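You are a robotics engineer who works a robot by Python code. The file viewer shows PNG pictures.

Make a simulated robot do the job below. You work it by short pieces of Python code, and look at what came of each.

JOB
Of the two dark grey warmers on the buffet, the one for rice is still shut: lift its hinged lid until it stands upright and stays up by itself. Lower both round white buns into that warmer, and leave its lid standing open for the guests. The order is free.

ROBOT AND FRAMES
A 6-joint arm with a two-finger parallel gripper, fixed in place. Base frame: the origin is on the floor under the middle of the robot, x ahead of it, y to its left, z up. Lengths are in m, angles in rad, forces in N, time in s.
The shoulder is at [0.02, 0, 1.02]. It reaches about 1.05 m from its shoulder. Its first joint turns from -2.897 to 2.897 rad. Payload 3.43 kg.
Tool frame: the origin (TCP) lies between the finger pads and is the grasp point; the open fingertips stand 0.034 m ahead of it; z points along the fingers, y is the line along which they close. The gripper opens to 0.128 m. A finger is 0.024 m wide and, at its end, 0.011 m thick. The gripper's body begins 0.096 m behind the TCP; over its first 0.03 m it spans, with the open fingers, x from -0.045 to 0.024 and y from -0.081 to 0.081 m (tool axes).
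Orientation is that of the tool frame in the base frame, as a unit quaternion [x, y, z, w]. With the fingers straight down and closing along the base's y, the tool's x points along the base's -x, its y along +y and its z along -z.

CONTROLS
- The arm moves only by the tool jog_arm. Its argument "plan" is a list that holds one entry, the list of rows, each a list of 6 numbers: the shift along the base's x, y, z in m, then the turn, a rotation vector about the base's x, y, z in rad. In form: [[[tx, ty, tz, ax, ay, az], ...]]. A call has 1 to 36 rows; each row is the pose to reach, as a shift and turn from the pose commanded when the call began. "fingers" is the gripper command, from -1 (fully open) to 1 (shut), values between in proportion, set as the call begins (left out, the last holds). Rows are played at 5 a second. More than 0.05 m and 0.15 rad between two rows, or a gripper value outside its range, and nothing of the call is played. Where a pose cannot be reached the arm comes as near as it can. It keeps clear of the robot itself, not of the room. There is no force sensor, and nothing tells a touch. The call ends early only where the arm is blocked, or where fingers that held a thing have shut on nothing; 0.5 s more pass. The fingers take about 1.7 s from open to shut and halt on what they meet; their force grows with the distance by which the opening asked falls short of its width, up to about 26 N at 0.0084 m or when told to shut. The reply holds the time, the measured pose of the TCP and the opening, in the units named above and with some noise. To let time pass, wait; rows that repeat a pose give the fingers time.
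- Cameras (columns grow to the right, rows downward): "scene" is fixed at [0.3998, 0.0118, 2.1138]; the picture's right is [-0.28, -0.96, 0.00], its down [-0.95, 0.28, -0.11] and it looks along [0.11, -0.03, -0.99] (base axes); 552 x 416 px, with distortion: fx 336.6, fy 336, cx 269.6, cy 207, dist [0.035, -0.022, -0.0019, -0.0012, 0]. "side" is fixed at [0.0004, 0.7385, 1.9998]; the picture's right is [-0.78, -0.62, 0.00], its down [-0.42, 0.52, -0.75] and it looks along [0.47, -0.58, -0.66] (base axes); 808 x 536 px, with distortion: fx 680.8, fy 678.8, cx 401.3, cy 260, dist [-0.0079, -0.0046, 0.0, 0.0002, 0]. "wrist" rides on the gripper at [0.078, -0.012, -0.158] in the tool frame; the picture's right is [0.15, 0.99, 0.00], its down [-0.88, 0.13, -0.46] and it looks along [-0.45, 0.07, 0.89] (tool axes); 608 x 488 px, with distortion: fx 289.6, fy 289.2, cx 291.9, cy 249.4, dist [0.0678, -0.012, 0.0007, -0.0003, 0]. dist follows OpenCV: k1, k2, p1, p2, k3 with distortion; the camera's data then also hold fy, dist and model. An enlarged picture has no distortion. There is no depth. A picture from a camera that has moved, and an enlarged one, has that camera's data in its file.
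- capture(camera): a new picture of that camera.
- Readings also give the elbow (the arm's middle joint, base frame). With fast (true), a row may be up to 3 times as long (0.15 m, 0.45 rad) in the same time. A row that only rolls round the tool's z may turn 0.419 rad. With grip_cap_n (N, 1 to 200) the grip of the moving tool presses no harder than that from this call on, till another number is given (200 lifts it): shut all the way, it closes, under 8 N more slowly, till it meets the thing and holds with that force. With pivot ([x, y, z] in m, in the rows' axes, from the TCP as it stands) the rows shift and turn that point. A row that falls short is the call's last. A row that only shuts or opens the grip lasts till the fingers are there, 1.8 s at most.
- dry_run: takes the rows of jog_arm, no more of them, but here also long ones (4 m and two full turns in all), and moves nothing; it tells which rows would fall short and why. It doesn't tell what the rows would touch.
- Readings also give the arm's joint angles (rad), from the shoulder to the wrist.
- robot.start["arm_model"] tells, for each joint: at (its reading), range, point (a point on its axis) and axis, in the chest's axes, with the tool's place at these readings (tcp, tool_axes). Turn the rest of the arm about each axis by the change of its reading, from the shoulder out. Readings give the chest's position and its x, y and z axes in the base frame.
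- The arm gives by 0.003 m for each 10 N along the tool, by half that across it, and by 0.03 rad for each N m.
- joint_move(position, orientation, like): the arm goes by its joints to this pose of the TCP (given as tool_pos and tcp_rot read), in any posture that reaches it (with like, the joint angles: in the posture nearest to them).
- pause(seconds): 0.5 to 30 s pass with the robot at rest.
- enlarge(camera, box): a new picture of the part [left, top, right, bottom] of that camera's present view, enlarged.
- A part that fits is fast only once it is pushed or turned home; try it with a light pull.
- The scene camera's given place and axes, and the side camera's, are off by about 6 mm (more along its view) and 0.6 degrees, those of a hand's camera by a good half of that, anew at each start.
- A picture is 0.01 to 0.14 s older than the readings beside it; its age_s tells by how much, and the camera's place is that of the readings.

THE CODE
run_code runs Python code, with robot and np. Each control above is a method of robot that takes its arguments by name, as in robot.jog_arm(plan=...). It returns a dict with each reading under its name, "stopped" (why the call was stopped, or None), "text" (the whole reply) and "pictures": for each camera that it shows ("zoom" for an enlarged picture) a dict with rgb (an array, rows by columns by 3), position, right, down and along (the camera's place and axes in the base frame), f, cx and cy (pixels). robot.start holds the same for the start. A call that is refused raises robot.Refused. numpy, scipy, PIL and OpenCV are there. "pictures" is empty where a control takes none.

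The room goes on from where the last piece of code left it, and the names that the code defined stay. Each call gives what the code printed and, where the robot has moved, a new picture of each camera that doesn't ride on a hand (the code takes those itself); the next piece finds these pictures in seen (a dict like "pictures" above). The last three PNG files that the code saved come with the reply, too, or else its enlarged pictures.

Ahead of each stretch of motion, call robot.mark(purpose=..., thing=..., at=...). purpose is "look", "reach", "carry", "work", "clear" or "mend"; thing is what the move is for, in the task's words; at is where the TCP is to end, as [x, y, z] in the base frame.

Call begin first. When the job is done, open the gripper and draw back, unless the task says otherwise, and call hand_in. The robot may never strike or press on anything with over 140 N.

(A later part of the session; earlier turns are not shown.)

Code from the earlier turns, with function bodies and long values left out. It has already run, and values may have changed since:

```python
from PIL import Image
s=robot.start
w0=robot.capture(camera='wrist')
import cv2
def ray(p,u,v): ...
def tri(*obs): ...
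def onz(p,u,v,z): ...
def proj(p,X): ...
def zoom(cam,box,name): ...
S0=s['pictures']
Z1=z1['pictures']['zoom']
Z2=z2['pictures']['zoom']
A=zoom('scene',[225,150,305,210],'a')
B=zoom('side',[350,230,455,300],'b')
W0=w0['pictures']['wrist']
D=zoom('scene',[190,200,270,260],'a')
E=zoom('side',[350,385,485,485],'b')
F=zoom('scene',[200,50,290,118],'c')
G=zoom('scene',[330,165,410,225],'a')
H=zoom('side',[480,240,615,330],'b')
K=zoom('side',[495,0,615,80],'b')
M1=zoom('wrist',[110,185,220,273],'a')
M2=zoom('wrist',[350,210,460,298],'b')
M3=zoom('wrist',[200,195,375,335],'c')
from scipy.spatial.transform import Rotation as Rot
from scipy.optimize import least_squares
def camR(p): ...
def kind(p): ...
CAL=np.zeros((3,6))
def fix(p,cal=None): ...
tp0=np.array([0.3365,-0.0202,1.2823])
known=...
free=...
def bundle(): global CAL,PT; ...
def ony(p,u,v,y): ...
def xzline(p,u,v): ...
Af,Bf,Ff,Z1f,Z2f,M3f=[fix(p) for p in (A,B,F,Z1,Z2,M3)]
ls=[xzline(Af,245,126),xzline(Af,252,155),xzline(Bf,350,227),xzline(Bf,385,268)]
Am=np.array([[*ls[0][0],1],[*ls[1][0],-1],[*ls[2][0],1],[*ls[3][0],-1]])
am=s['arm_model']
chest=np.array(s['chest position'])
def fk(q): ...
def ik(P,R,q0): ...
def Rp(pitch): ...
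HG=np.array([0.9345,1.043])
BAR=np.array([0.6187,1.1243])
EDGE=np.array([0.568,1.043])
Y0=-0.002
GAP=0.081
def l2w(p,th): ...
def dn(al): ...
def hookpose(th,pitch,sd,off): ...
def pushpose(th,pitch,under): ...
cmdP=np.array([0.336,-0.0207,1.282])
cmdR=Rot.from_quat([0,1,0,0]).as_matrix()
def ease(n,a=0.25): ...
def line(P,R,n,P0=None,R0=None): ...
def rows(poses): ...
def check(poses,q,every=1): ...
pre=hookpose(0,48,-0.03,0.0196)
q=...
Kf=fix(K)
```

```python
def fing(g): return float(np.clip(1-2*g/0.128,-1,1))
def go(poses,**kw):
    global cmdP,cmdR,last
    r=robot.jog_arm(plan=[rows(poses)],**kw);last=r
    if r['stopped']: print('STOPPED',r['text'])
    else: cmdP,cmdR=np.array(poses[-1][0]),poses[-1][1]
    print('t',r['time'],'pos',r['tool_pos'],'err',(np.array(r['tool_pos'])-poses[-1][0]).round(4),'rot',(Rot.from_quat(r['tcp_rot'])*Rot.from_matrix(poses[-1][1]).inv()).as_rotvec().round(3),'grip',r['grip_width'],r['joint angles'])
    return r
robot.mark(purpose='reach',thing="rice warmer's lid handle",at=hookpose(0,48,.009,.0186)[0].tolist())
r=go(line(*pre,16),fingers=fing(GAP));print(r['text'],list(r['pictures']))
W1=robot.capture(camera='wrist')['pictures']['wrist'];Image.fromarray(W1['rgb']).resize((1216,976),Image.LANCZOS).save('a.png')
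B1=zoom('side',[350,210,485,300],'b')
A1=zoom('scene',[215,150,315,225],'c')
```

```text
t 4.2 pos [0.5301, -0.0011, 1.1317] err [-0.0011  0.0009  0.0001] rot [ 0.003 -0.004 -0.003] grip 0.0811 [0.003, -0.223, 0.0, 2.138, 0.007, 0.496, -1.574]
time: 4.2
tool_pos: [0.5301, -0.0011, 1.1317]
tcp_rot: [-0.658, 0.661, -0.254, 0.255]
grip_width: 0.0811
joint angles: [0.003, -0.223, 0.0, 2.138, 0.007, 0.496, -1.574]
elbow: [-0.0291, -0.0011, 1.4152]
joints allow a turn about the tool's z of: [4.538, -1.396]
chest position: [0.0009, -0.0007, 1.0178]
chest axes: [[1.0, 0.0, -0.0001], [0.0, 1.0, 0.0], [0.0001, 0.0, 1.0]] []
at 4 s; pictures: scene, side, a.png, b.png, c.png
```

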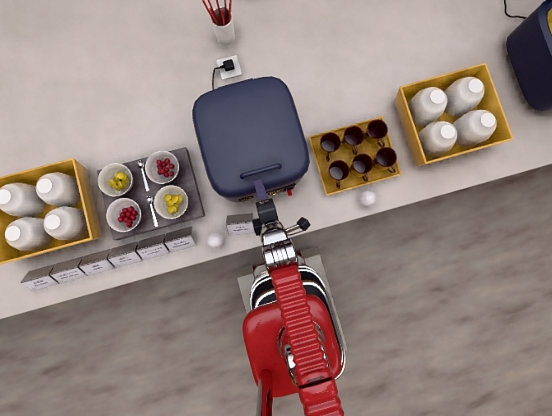

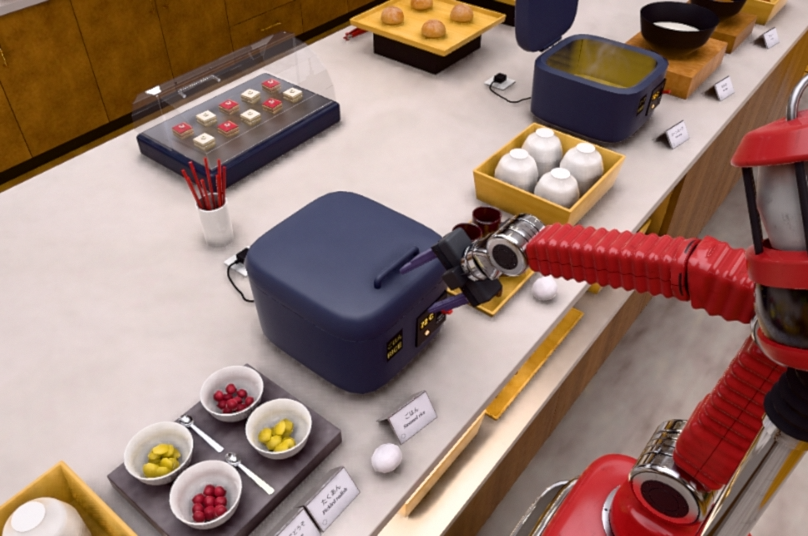

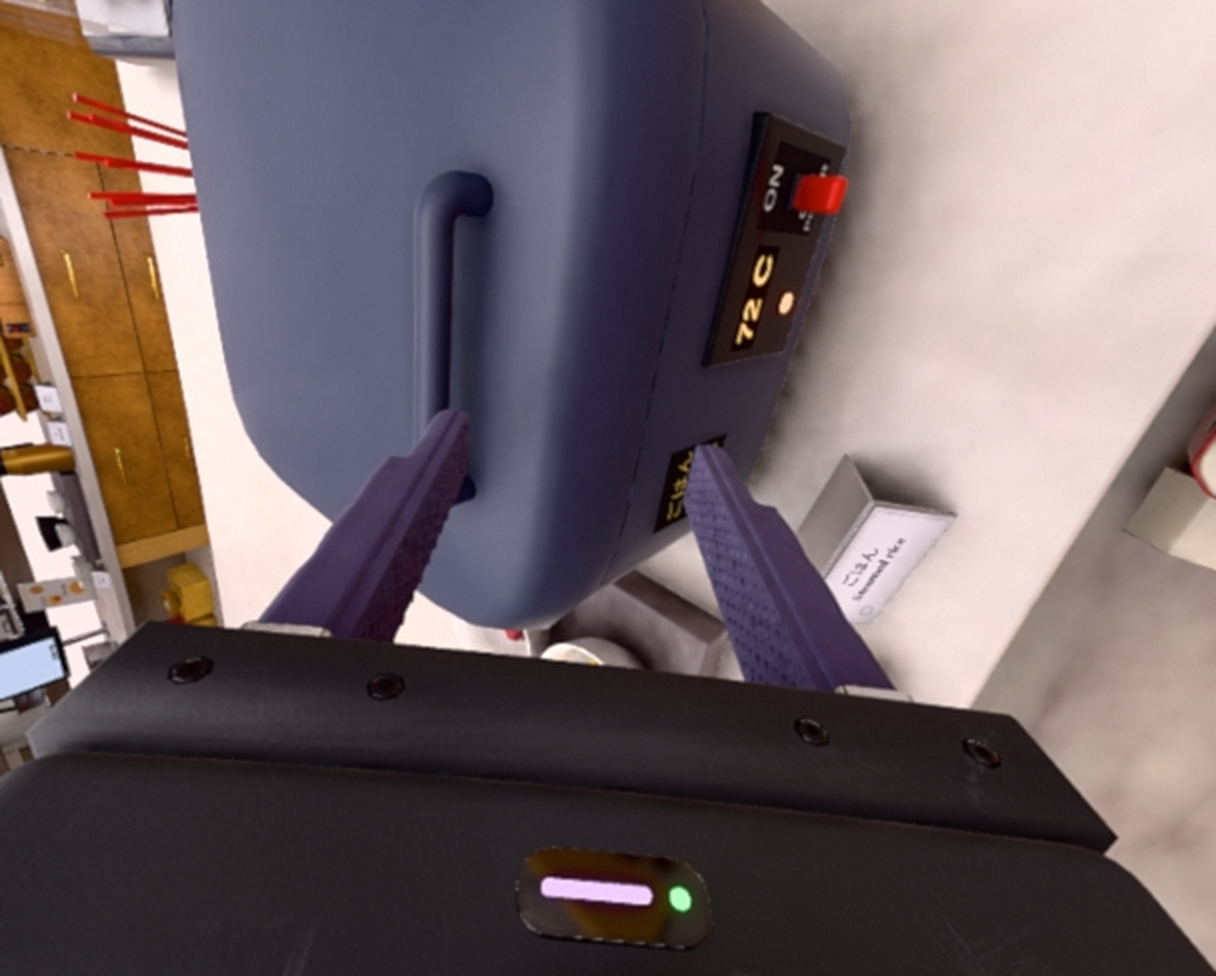

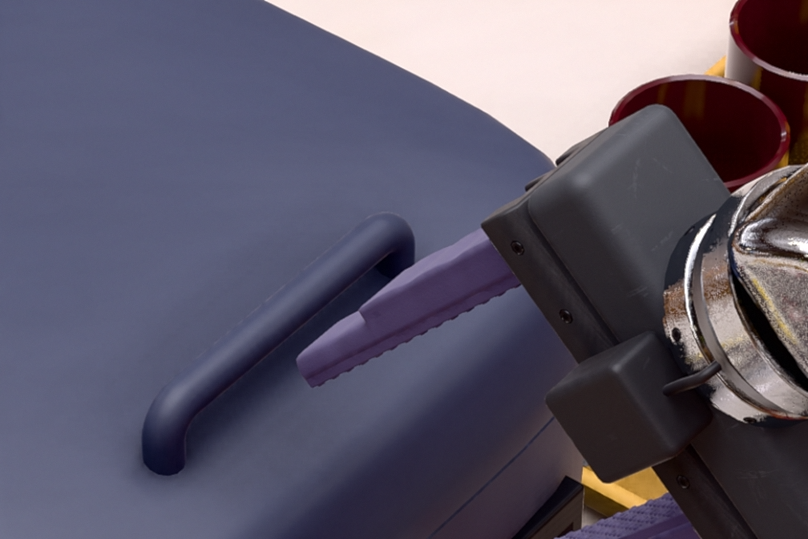

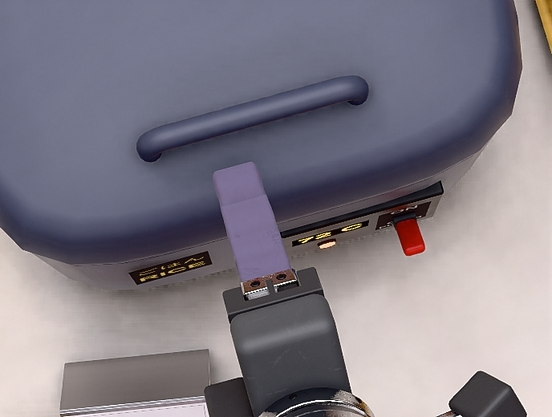

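```python
def overlay(p,name,th=0,P=None,R=None,gap=None,gain=1.4,sc=2):
    P=cmdP if P is None else P;R=cmdR if R is None else R;gap=GAP if gap is None else gap
    im=cv2.resize(np.clip(p['rgb']*gain,0,255).astype(np.uint8),None,fx=sc,fy=sc,interpolation=cv2.INTER_CUBIC);q=fix(p)
    def pl(X,c,cl=False): cv2.polylines(im,[((proj(q,np.array(X))+.5)*sc-.5).round().astype(np.int32)],cl,c,1,cv2.LINE_AA)
    def w(x,y,z): a=l2w([x,z],th);return [a[0],y,a[1]]
    t=np.linspace(0,2*np.pi,30)
    for y in(-0.06,-0.02,0.02): pl([w(BAR[0]+.0066*np.cos(a),y,BAR[1]+.0066*np.sin(a)) for a in t],(255,255,0))
    for y in(-0.0807,0.0388): pl([w(BAR[0]+.0066*np.cos(a),y+.0066*np.sin(a),1.104) for a in t],(0,255,255))
    pl([w(EDGE[0],y,EDGE[1]) for y in(-.06,.02)],(0,255,0))
    for sy in(1,-1):
        for sx in(1,-1): pl([P+R@[sx*.012,sy*(gap/2+b),z] for b,z in((0,0),(0,.034),(.011,.034),(.011,0))],(255,0,0))
        for b in(0,.011): pl([P+R@[sx*.012,sy*(gap/2+b),.034] for sx in(1,-1)],(255,0,0))
    Image.fromarray(im).save(name+'.png')
N1=zoom('wrist',[170,70,420,270],'a');B1=zoom('side',[365,240,440,290],'b');A1=zoom('scene',[230,155,290,200],'c')
overlay(N1,'a');overlay(B1,'b');overlay(A1,'c')
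print(cmdR.T@(N1['position']-cmdP),fk(last['joint angles'])[0],cmdP)
```

```text
[ 0.0764     -0.01087683 -0.15915533] [ 0.53069905 -0.00137151  1.13188843] [ 0.53121264 -0.002       1.13164652]
at 4 s; pictures: a.png, b.png, c.png
```

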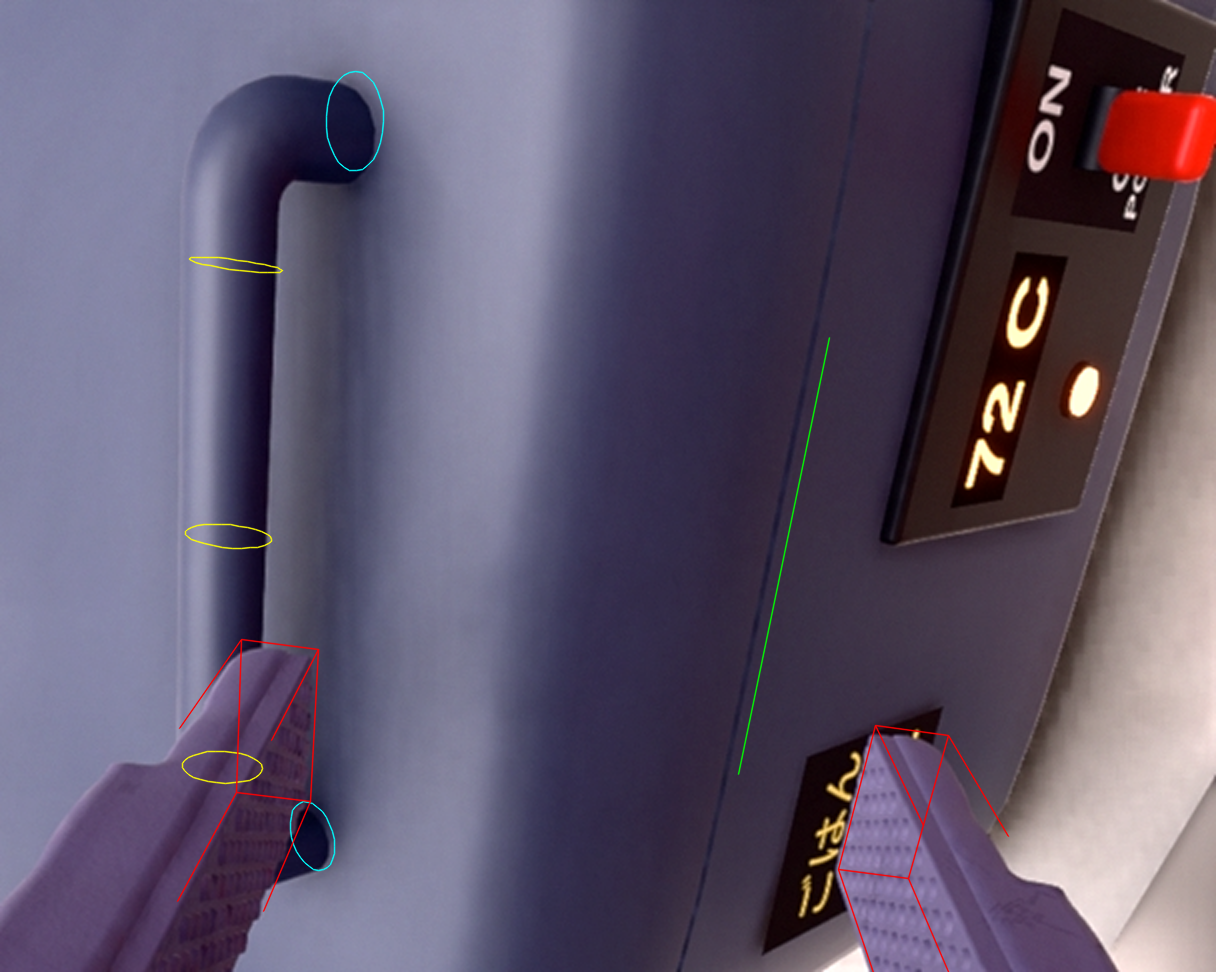

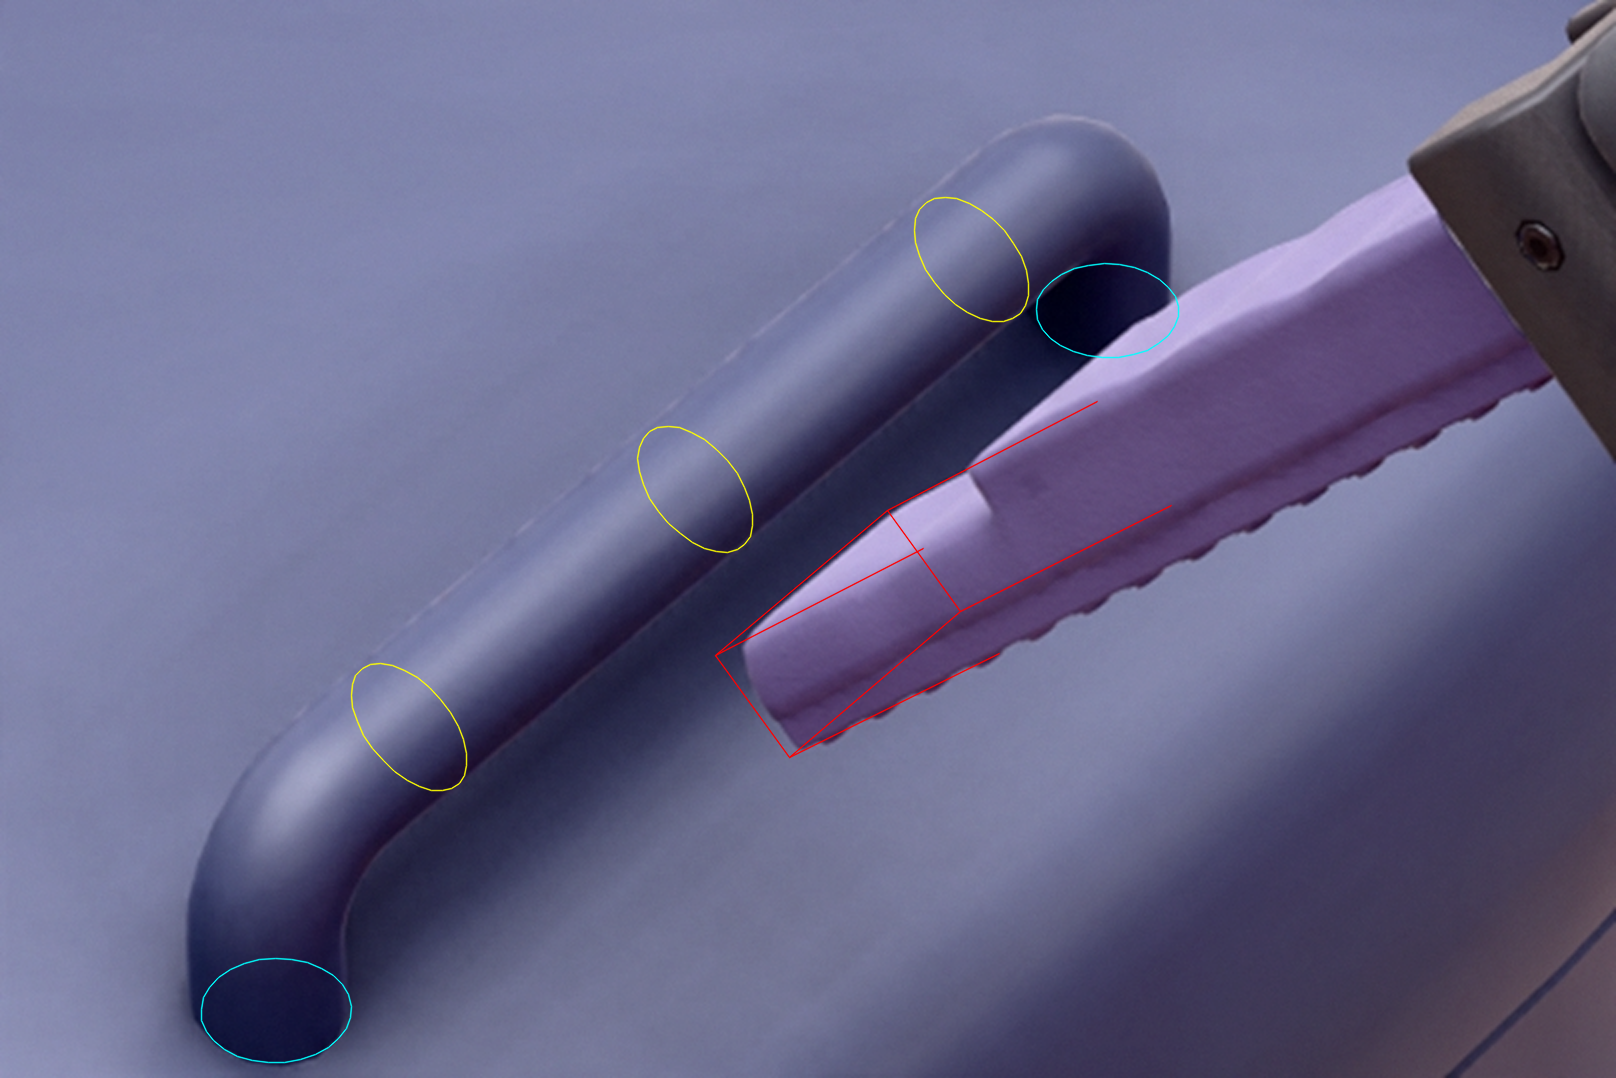

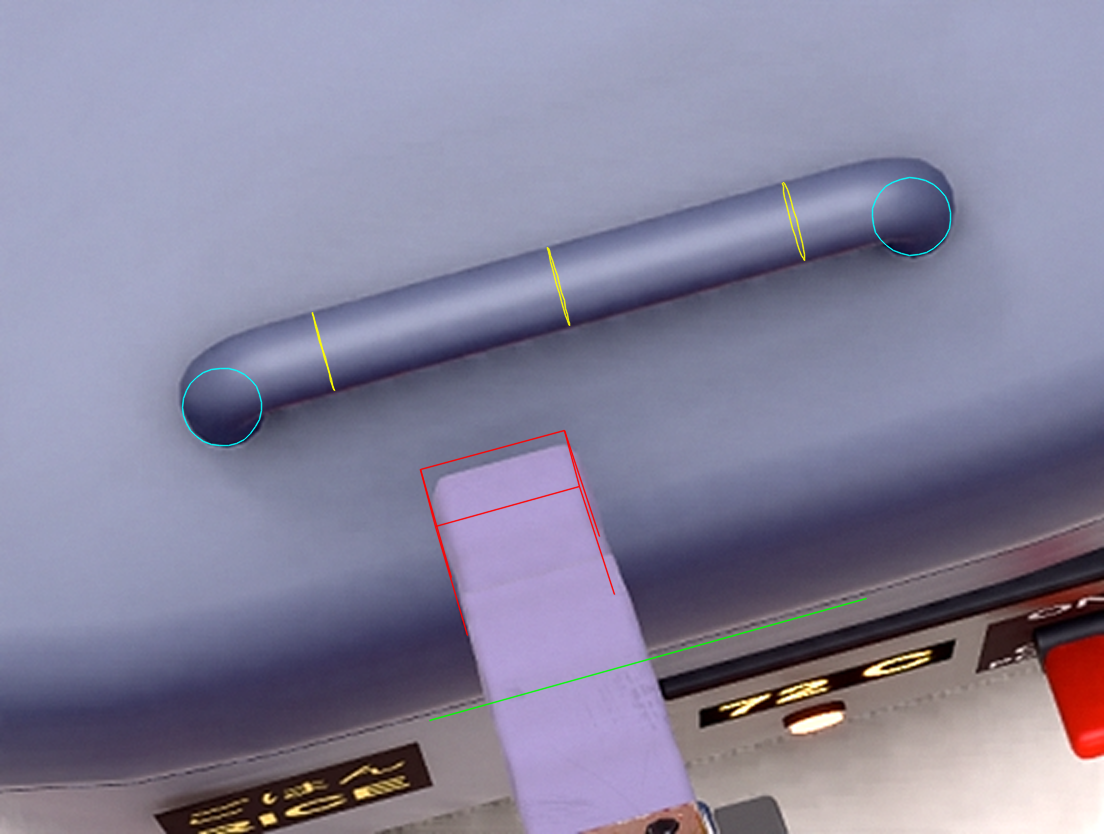

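```python
EDGE=np.array([0.569,1.044]);BAR=np.array([0.6193,1.1245]);HG=np.array([0.935,1.044])
hk=hookpose(0,48,.0105,.0182)
robot.mark(purpose='reach',thing="rice warmer's lid handle",at=hk[0].tolist())
r=go(line(*hk,6))
N2=zoom('wrist',[170,70,420,270],'a');overlay(N2,'a')
if not r['stopped']:
    ps=[hookpose(20*u,48-1*u,.0105-.0015*u,.0176) for u in ease(11)]
    robot.mark(purpose='work',thing="rice warmer's lid",at=ps[-1][0].tolist())
    r=go(ps)
    N3=zoom('wrist',[170,90,420,290],'b');overlay(N3,'b',20)
    B3=zoom('side',[300,150,480,270],'c');overlay(B3,'c',20)
```

```text
t 5.8 pos [0.5602, -0.0007, 1.1046] err [0.0002 0.0013 0.0019] rot [ 0.004  0.003 -0.006] grip 0.0812 [0.002, -0.129, 0.0, 2.122, 0.003, 0.417, -1.569]
t 8.2 pos [0.6008, -0.0018, 1.2074] err [-0.0055  0.0002  0.0011] rot [-0.004  0.002  0.007] grip 0.0796 [0.003, -0.08, 0.0, 1.819, 0.003, 0.654, -1.581]
at 8 s; pictures: scene, side, a.png, b.png, c.png
```

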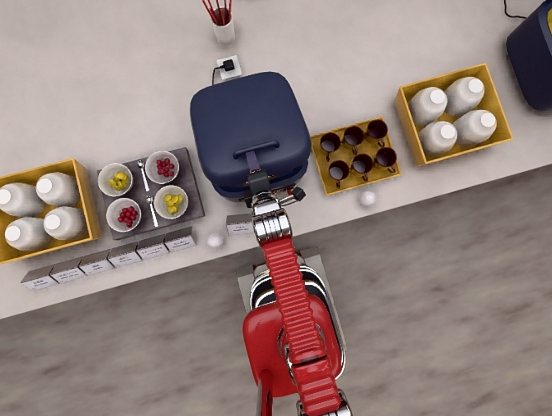

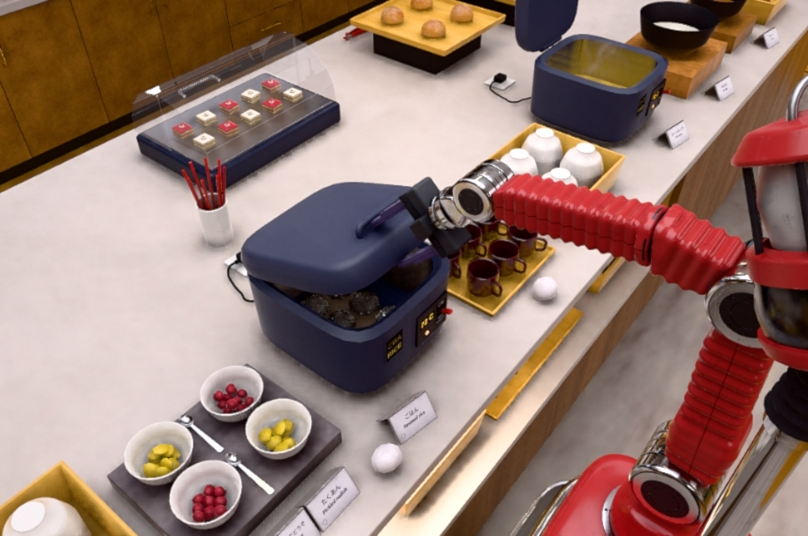

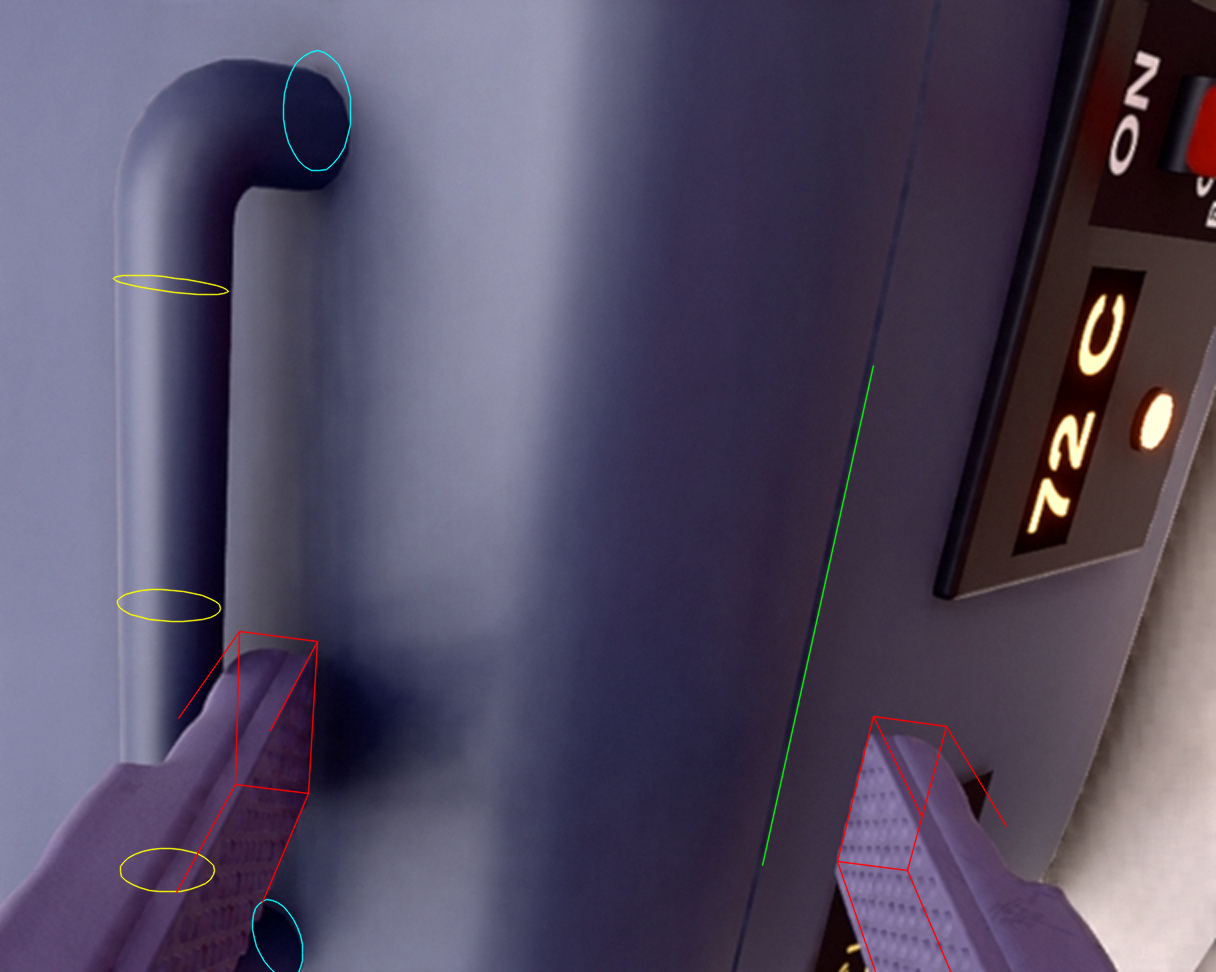

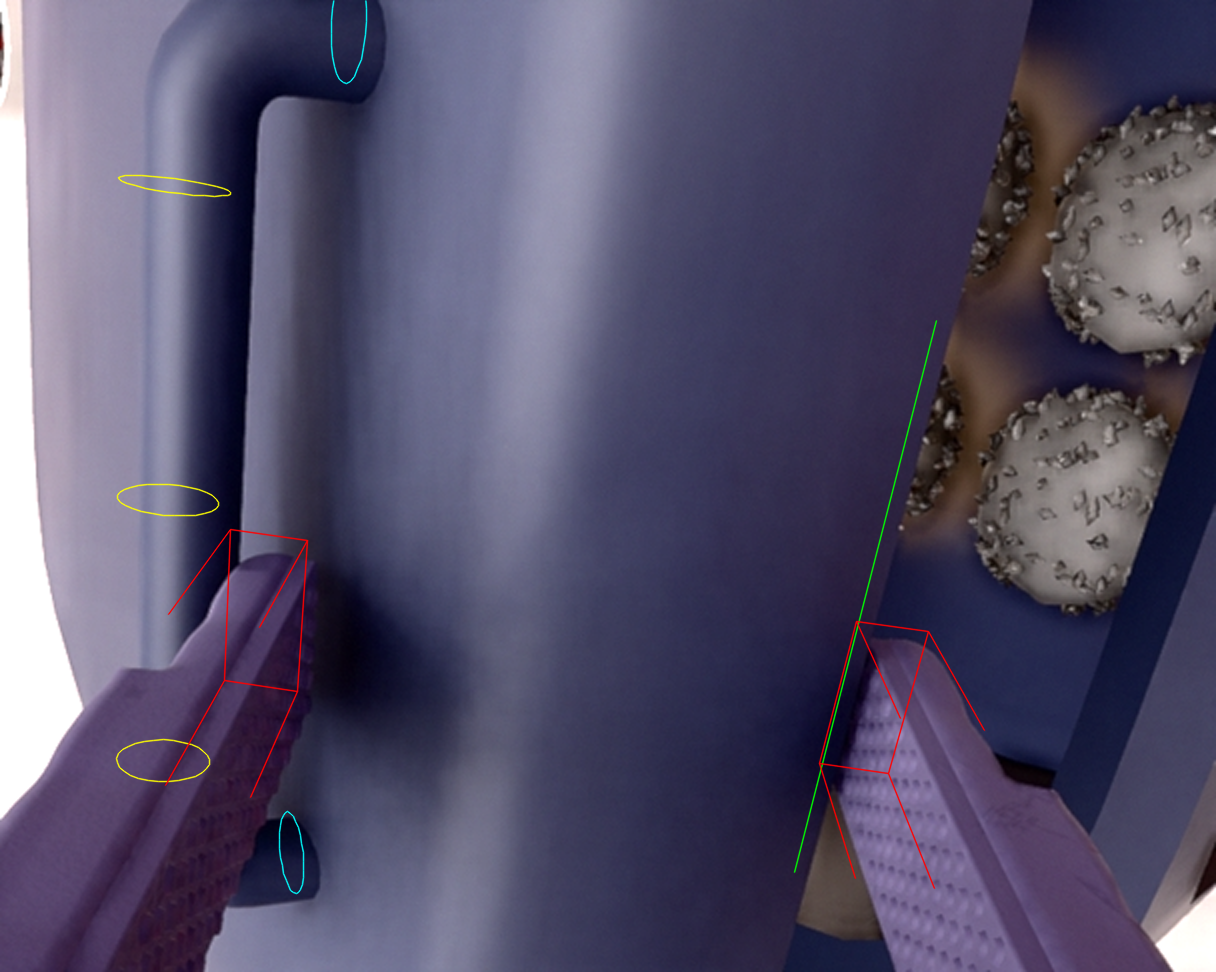

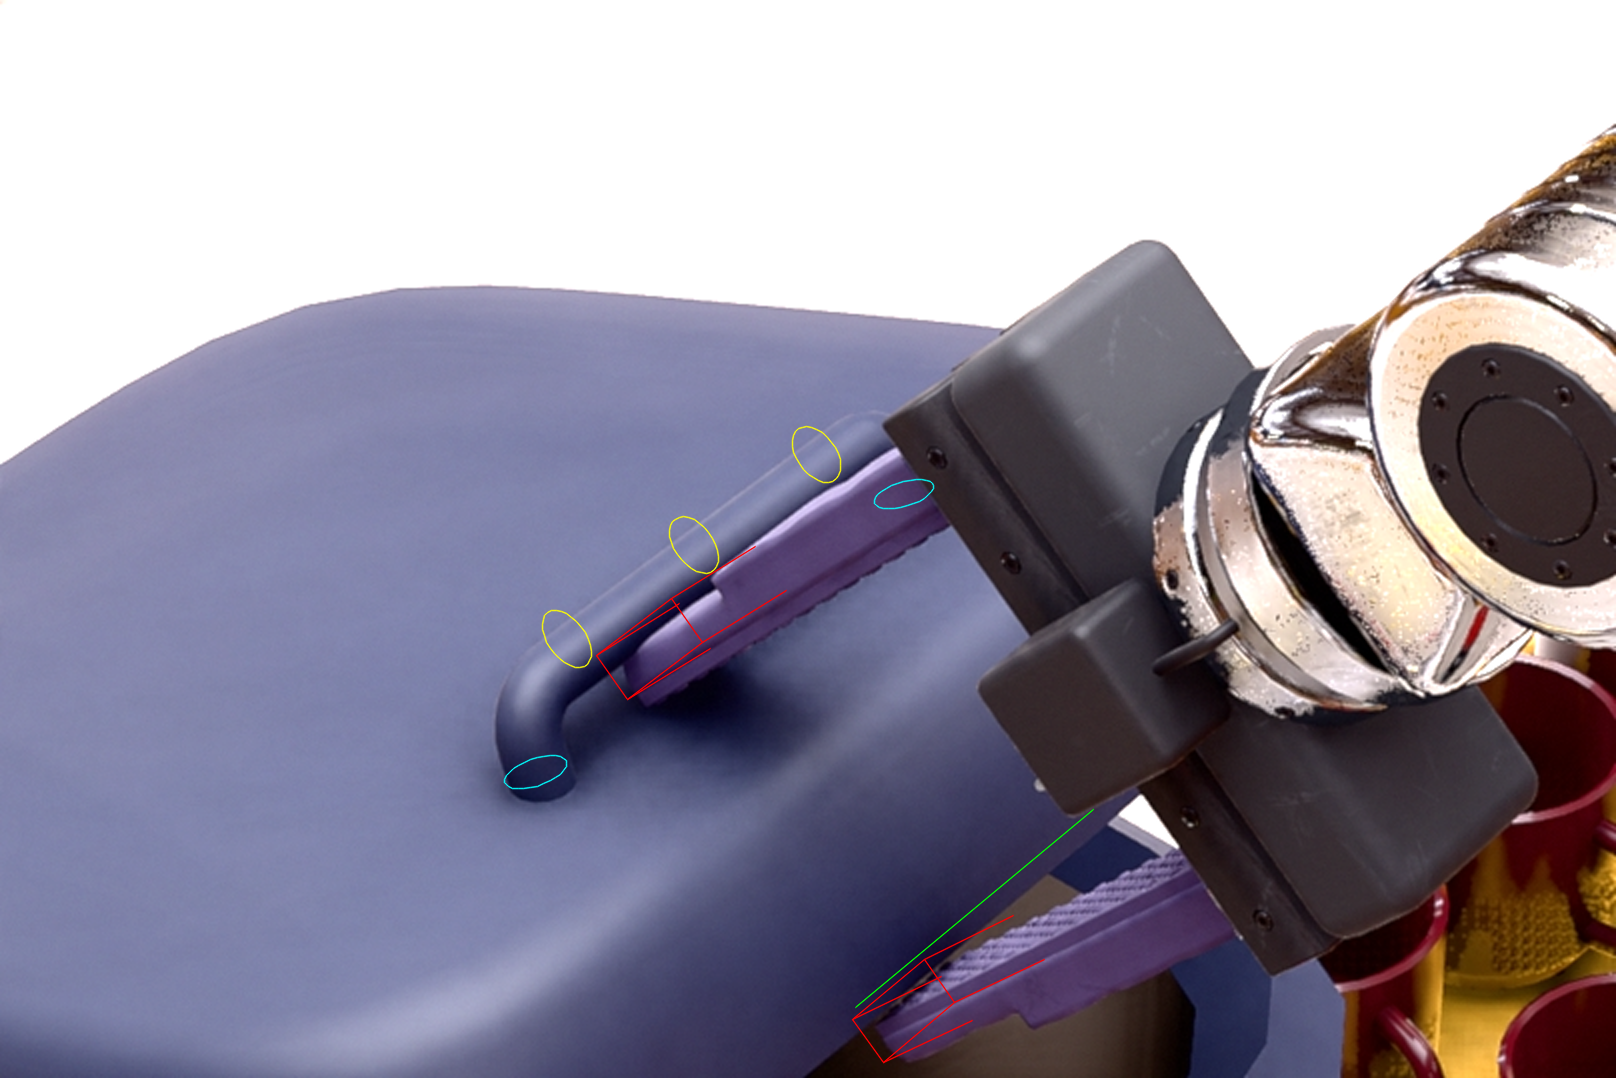

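```python
from scipy.interpolate import PchipInterpolator as PC
def restpose(th,pitch,e,slack=0):
    al=pitch-th;d,n=dn(al)
    tip=EDGE+(e*d if al>0 else np.array([e,0]))
    T=l2w(tip-0.034*d+(GAP/2-slack)*n,th);return np.array([T[0],Y0,T[1]]),Rp(pitch)
d,n=dn(27);e0=.009+(BAR-EDGE)@d;sl0=GAP-((BAR-EDGE)@n-.0176);print(e0,sl0,restpose(20,47,e0,sl0)[0],cmdP)
fp=PC([20,31,45,60,75,90,97],[47,45,42,34,23,12,8]);fe=PC([20,26,31,37,45,90,97],[e0,.022,.025,.027,.029,.04,.04]);fs=PC([20,30,97],[sl0,0,0])
ths=20+70*ease(30,0.35)
ps=[restpose(t,float(fp(t)),float(fe(t)),float(fs(t))) for t in ths]
check(ps,last['joint angles'],6)
dr=robot.dry_run(plan=[rows(ps)])['text'];print(dr)
if 'every row' in dr:
    robot.mark(purpose='work',thing="rice warmer's lid",at=ps[-1][0].tolist())
    r=go(ps)
    N4=robot.capture(camera='wrist')['pictures']['wrist'];overlay(N4,'a',90,gain=1.1)
    B4=zoom('side',[150,0,520,400],'b');overlay(B4,'b',90,gain=1.1)
    A4=zoom('scene',[170,10,330,210],'c');overlay(A4,'c',90,gain=1.1)
```

```text
0.01727139293764139 0.004038252665937173 [ 0.60633005 -0.002       1.20628075] [ 0.60633005 -0.002       1.20628075]
0 [ 0.607 -0.002  1.208] [ 0.   -0.07  0.    1.81  0.    0.65 -1.58] 0.0
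6 [ 0.642 -0.002  1.265] [ 0.    0.   -0.    1.61  0.    0.75 -1.58] 0.0
12 [ 0.714 -0.002  1.35 ] [ 0.    0.19 -0.    1.21  0.    0.88 -1.57] 0.0
18 [ 0.799 -0.002  1.401] [ 0.    0.37 -0.    0.93  0.    0.77 -1.57] 0.0
24 [ 0.882 -0.002  1.417] [ 0.    0.56 -0.    0.73  0.    0.56 -1.57] 0.0
29 [ 0.91  -0.002  1.417] [ 0.    0.64 -0.    0.63  0.    0.5  -1.57] 0.0
every row is in reach
t 14.8 pos [0.9092, -0.0009, 1.4177] err [-0.001   0.0011  0.001 ] rot [-0.001  0.006 -0.001] grip 0.0811 [0.003, 0.648, 0.0, 0.618, 0.005, 0.518, -1.578]
at 15 s; pictures: scene, side, a.png, b.png, c.png
```

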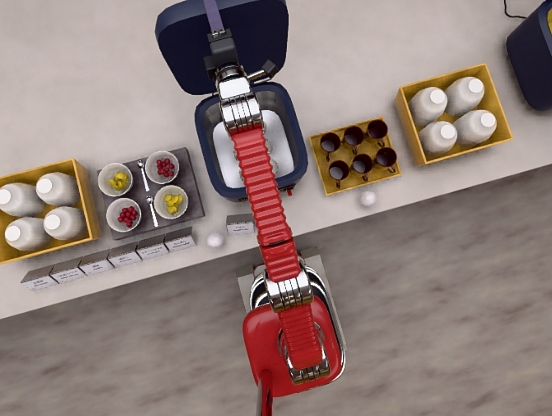

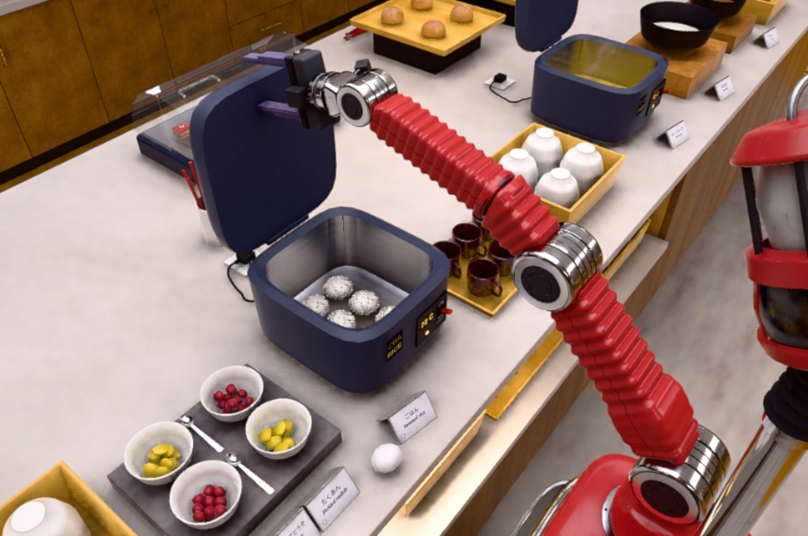

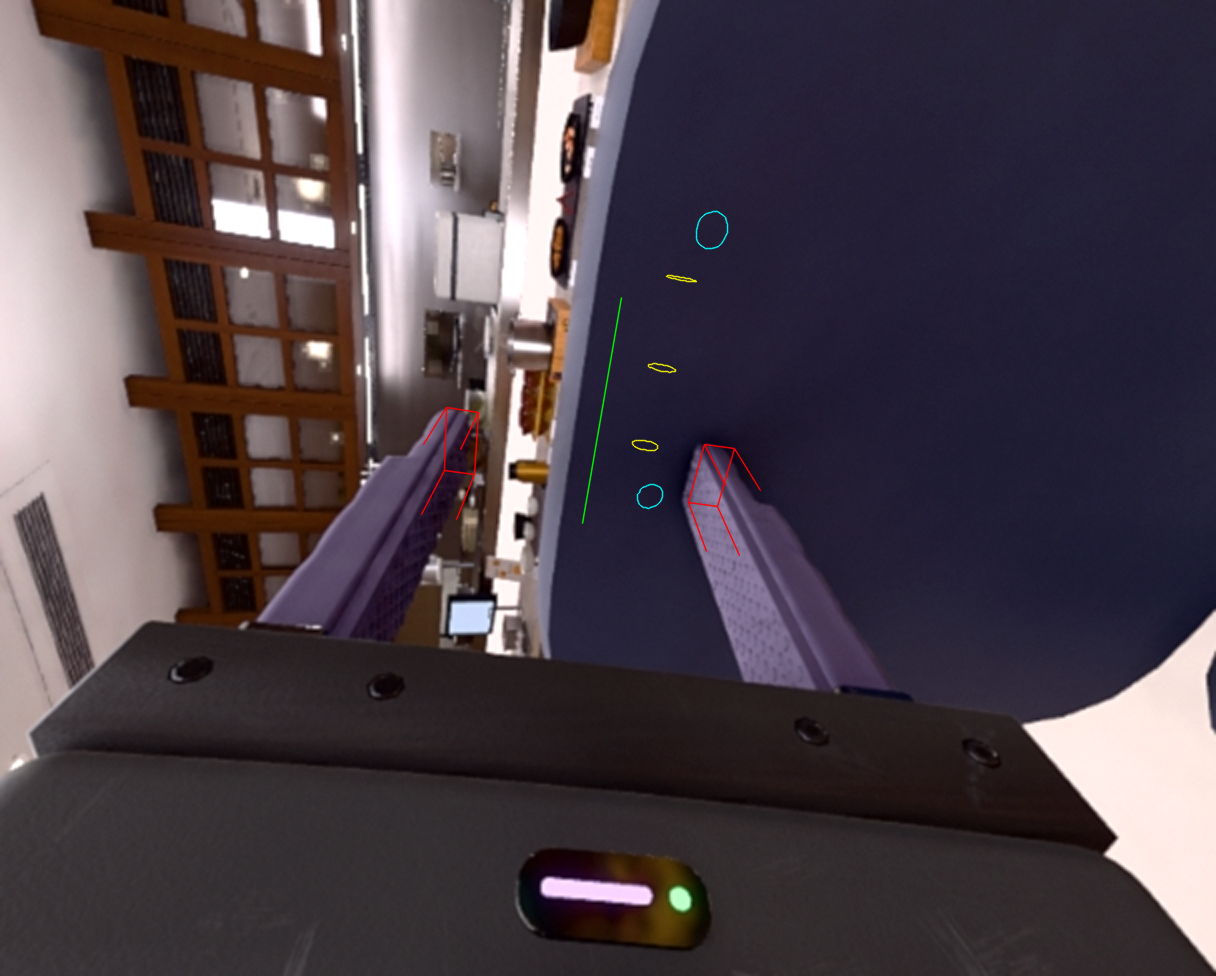

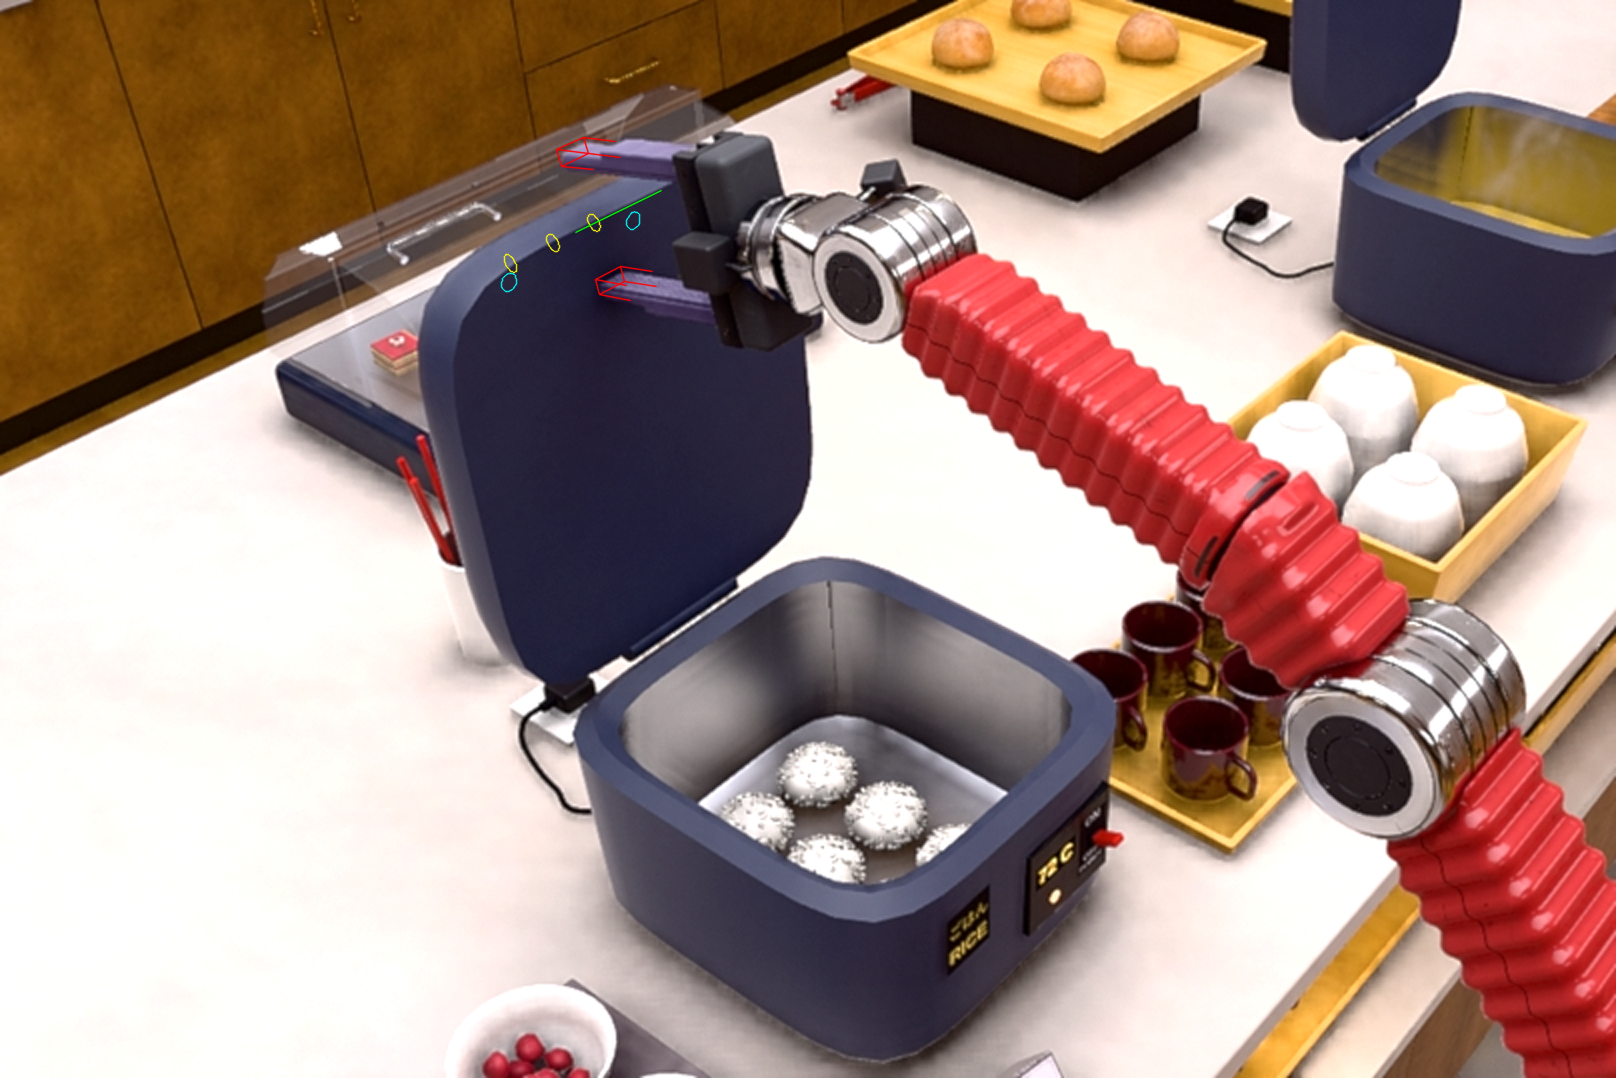

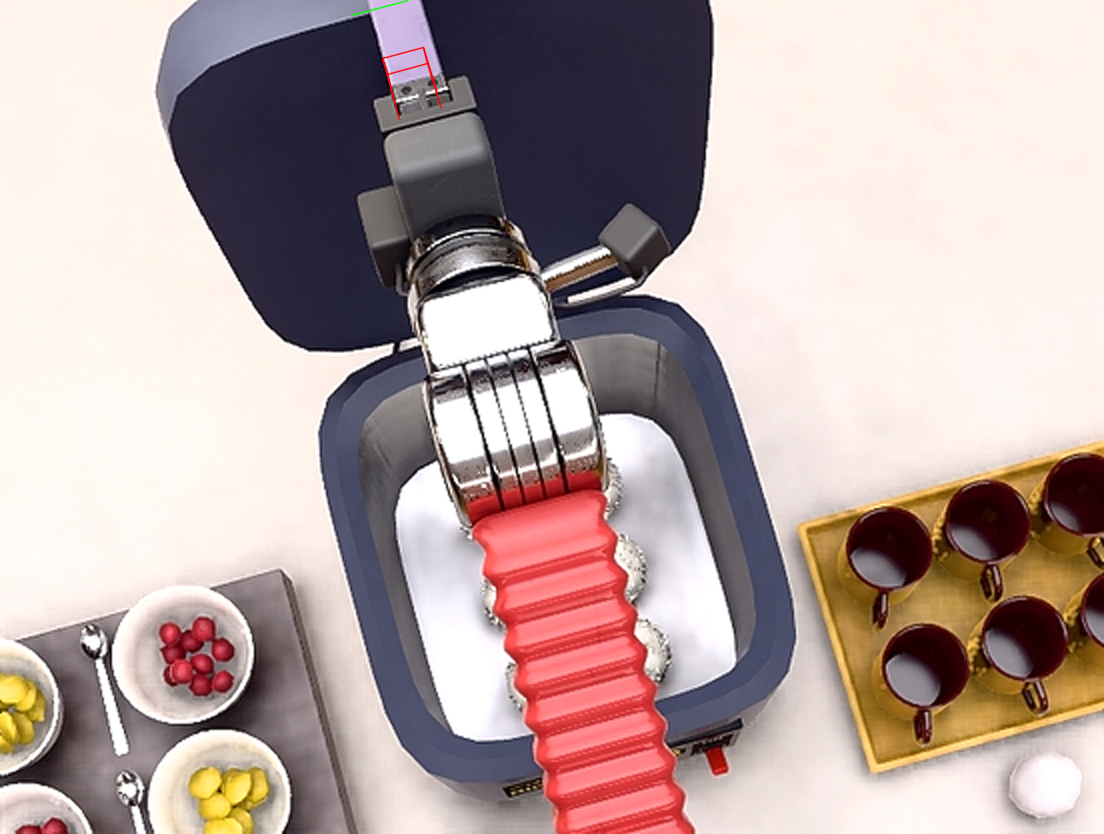

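```python
ths=90+4.3*ease(5,0.4)
ps=[restpose(t,float(fp(t)),float(fe(t))) for t in ths]
dr=robot.dry_run(plan=[rows(ps)])['text'];print(dr)
if 'every row' in dr:
    robot.mark(purpose='work',thing="rice warmer's lid",at=ps[-1][0].tolist())
    r=go(ps)
    HG=np.array([0.939,1.048])
    N5=zoom('wrist',[230,140,430,300],'a');overlay(N5,'a',94.3,gain=2)
    B5=zoom('side',[170,30,380,270],'b');overlay(B5,'b',94.3,gain=1.5)
```

```text
every row is in reach
t 16.0 pos [0.9293, -0.0021, 1.4153] err [-0.0033 -0.0001  0.0007] rot [ 0.002  0.011 -0.002] grip 0.0812 [0.002, 0.733, 0.0, 0.501, 0.003, 0.511, -1.573]
at 16 s; pictures: scene, side, a.png, b.png
```

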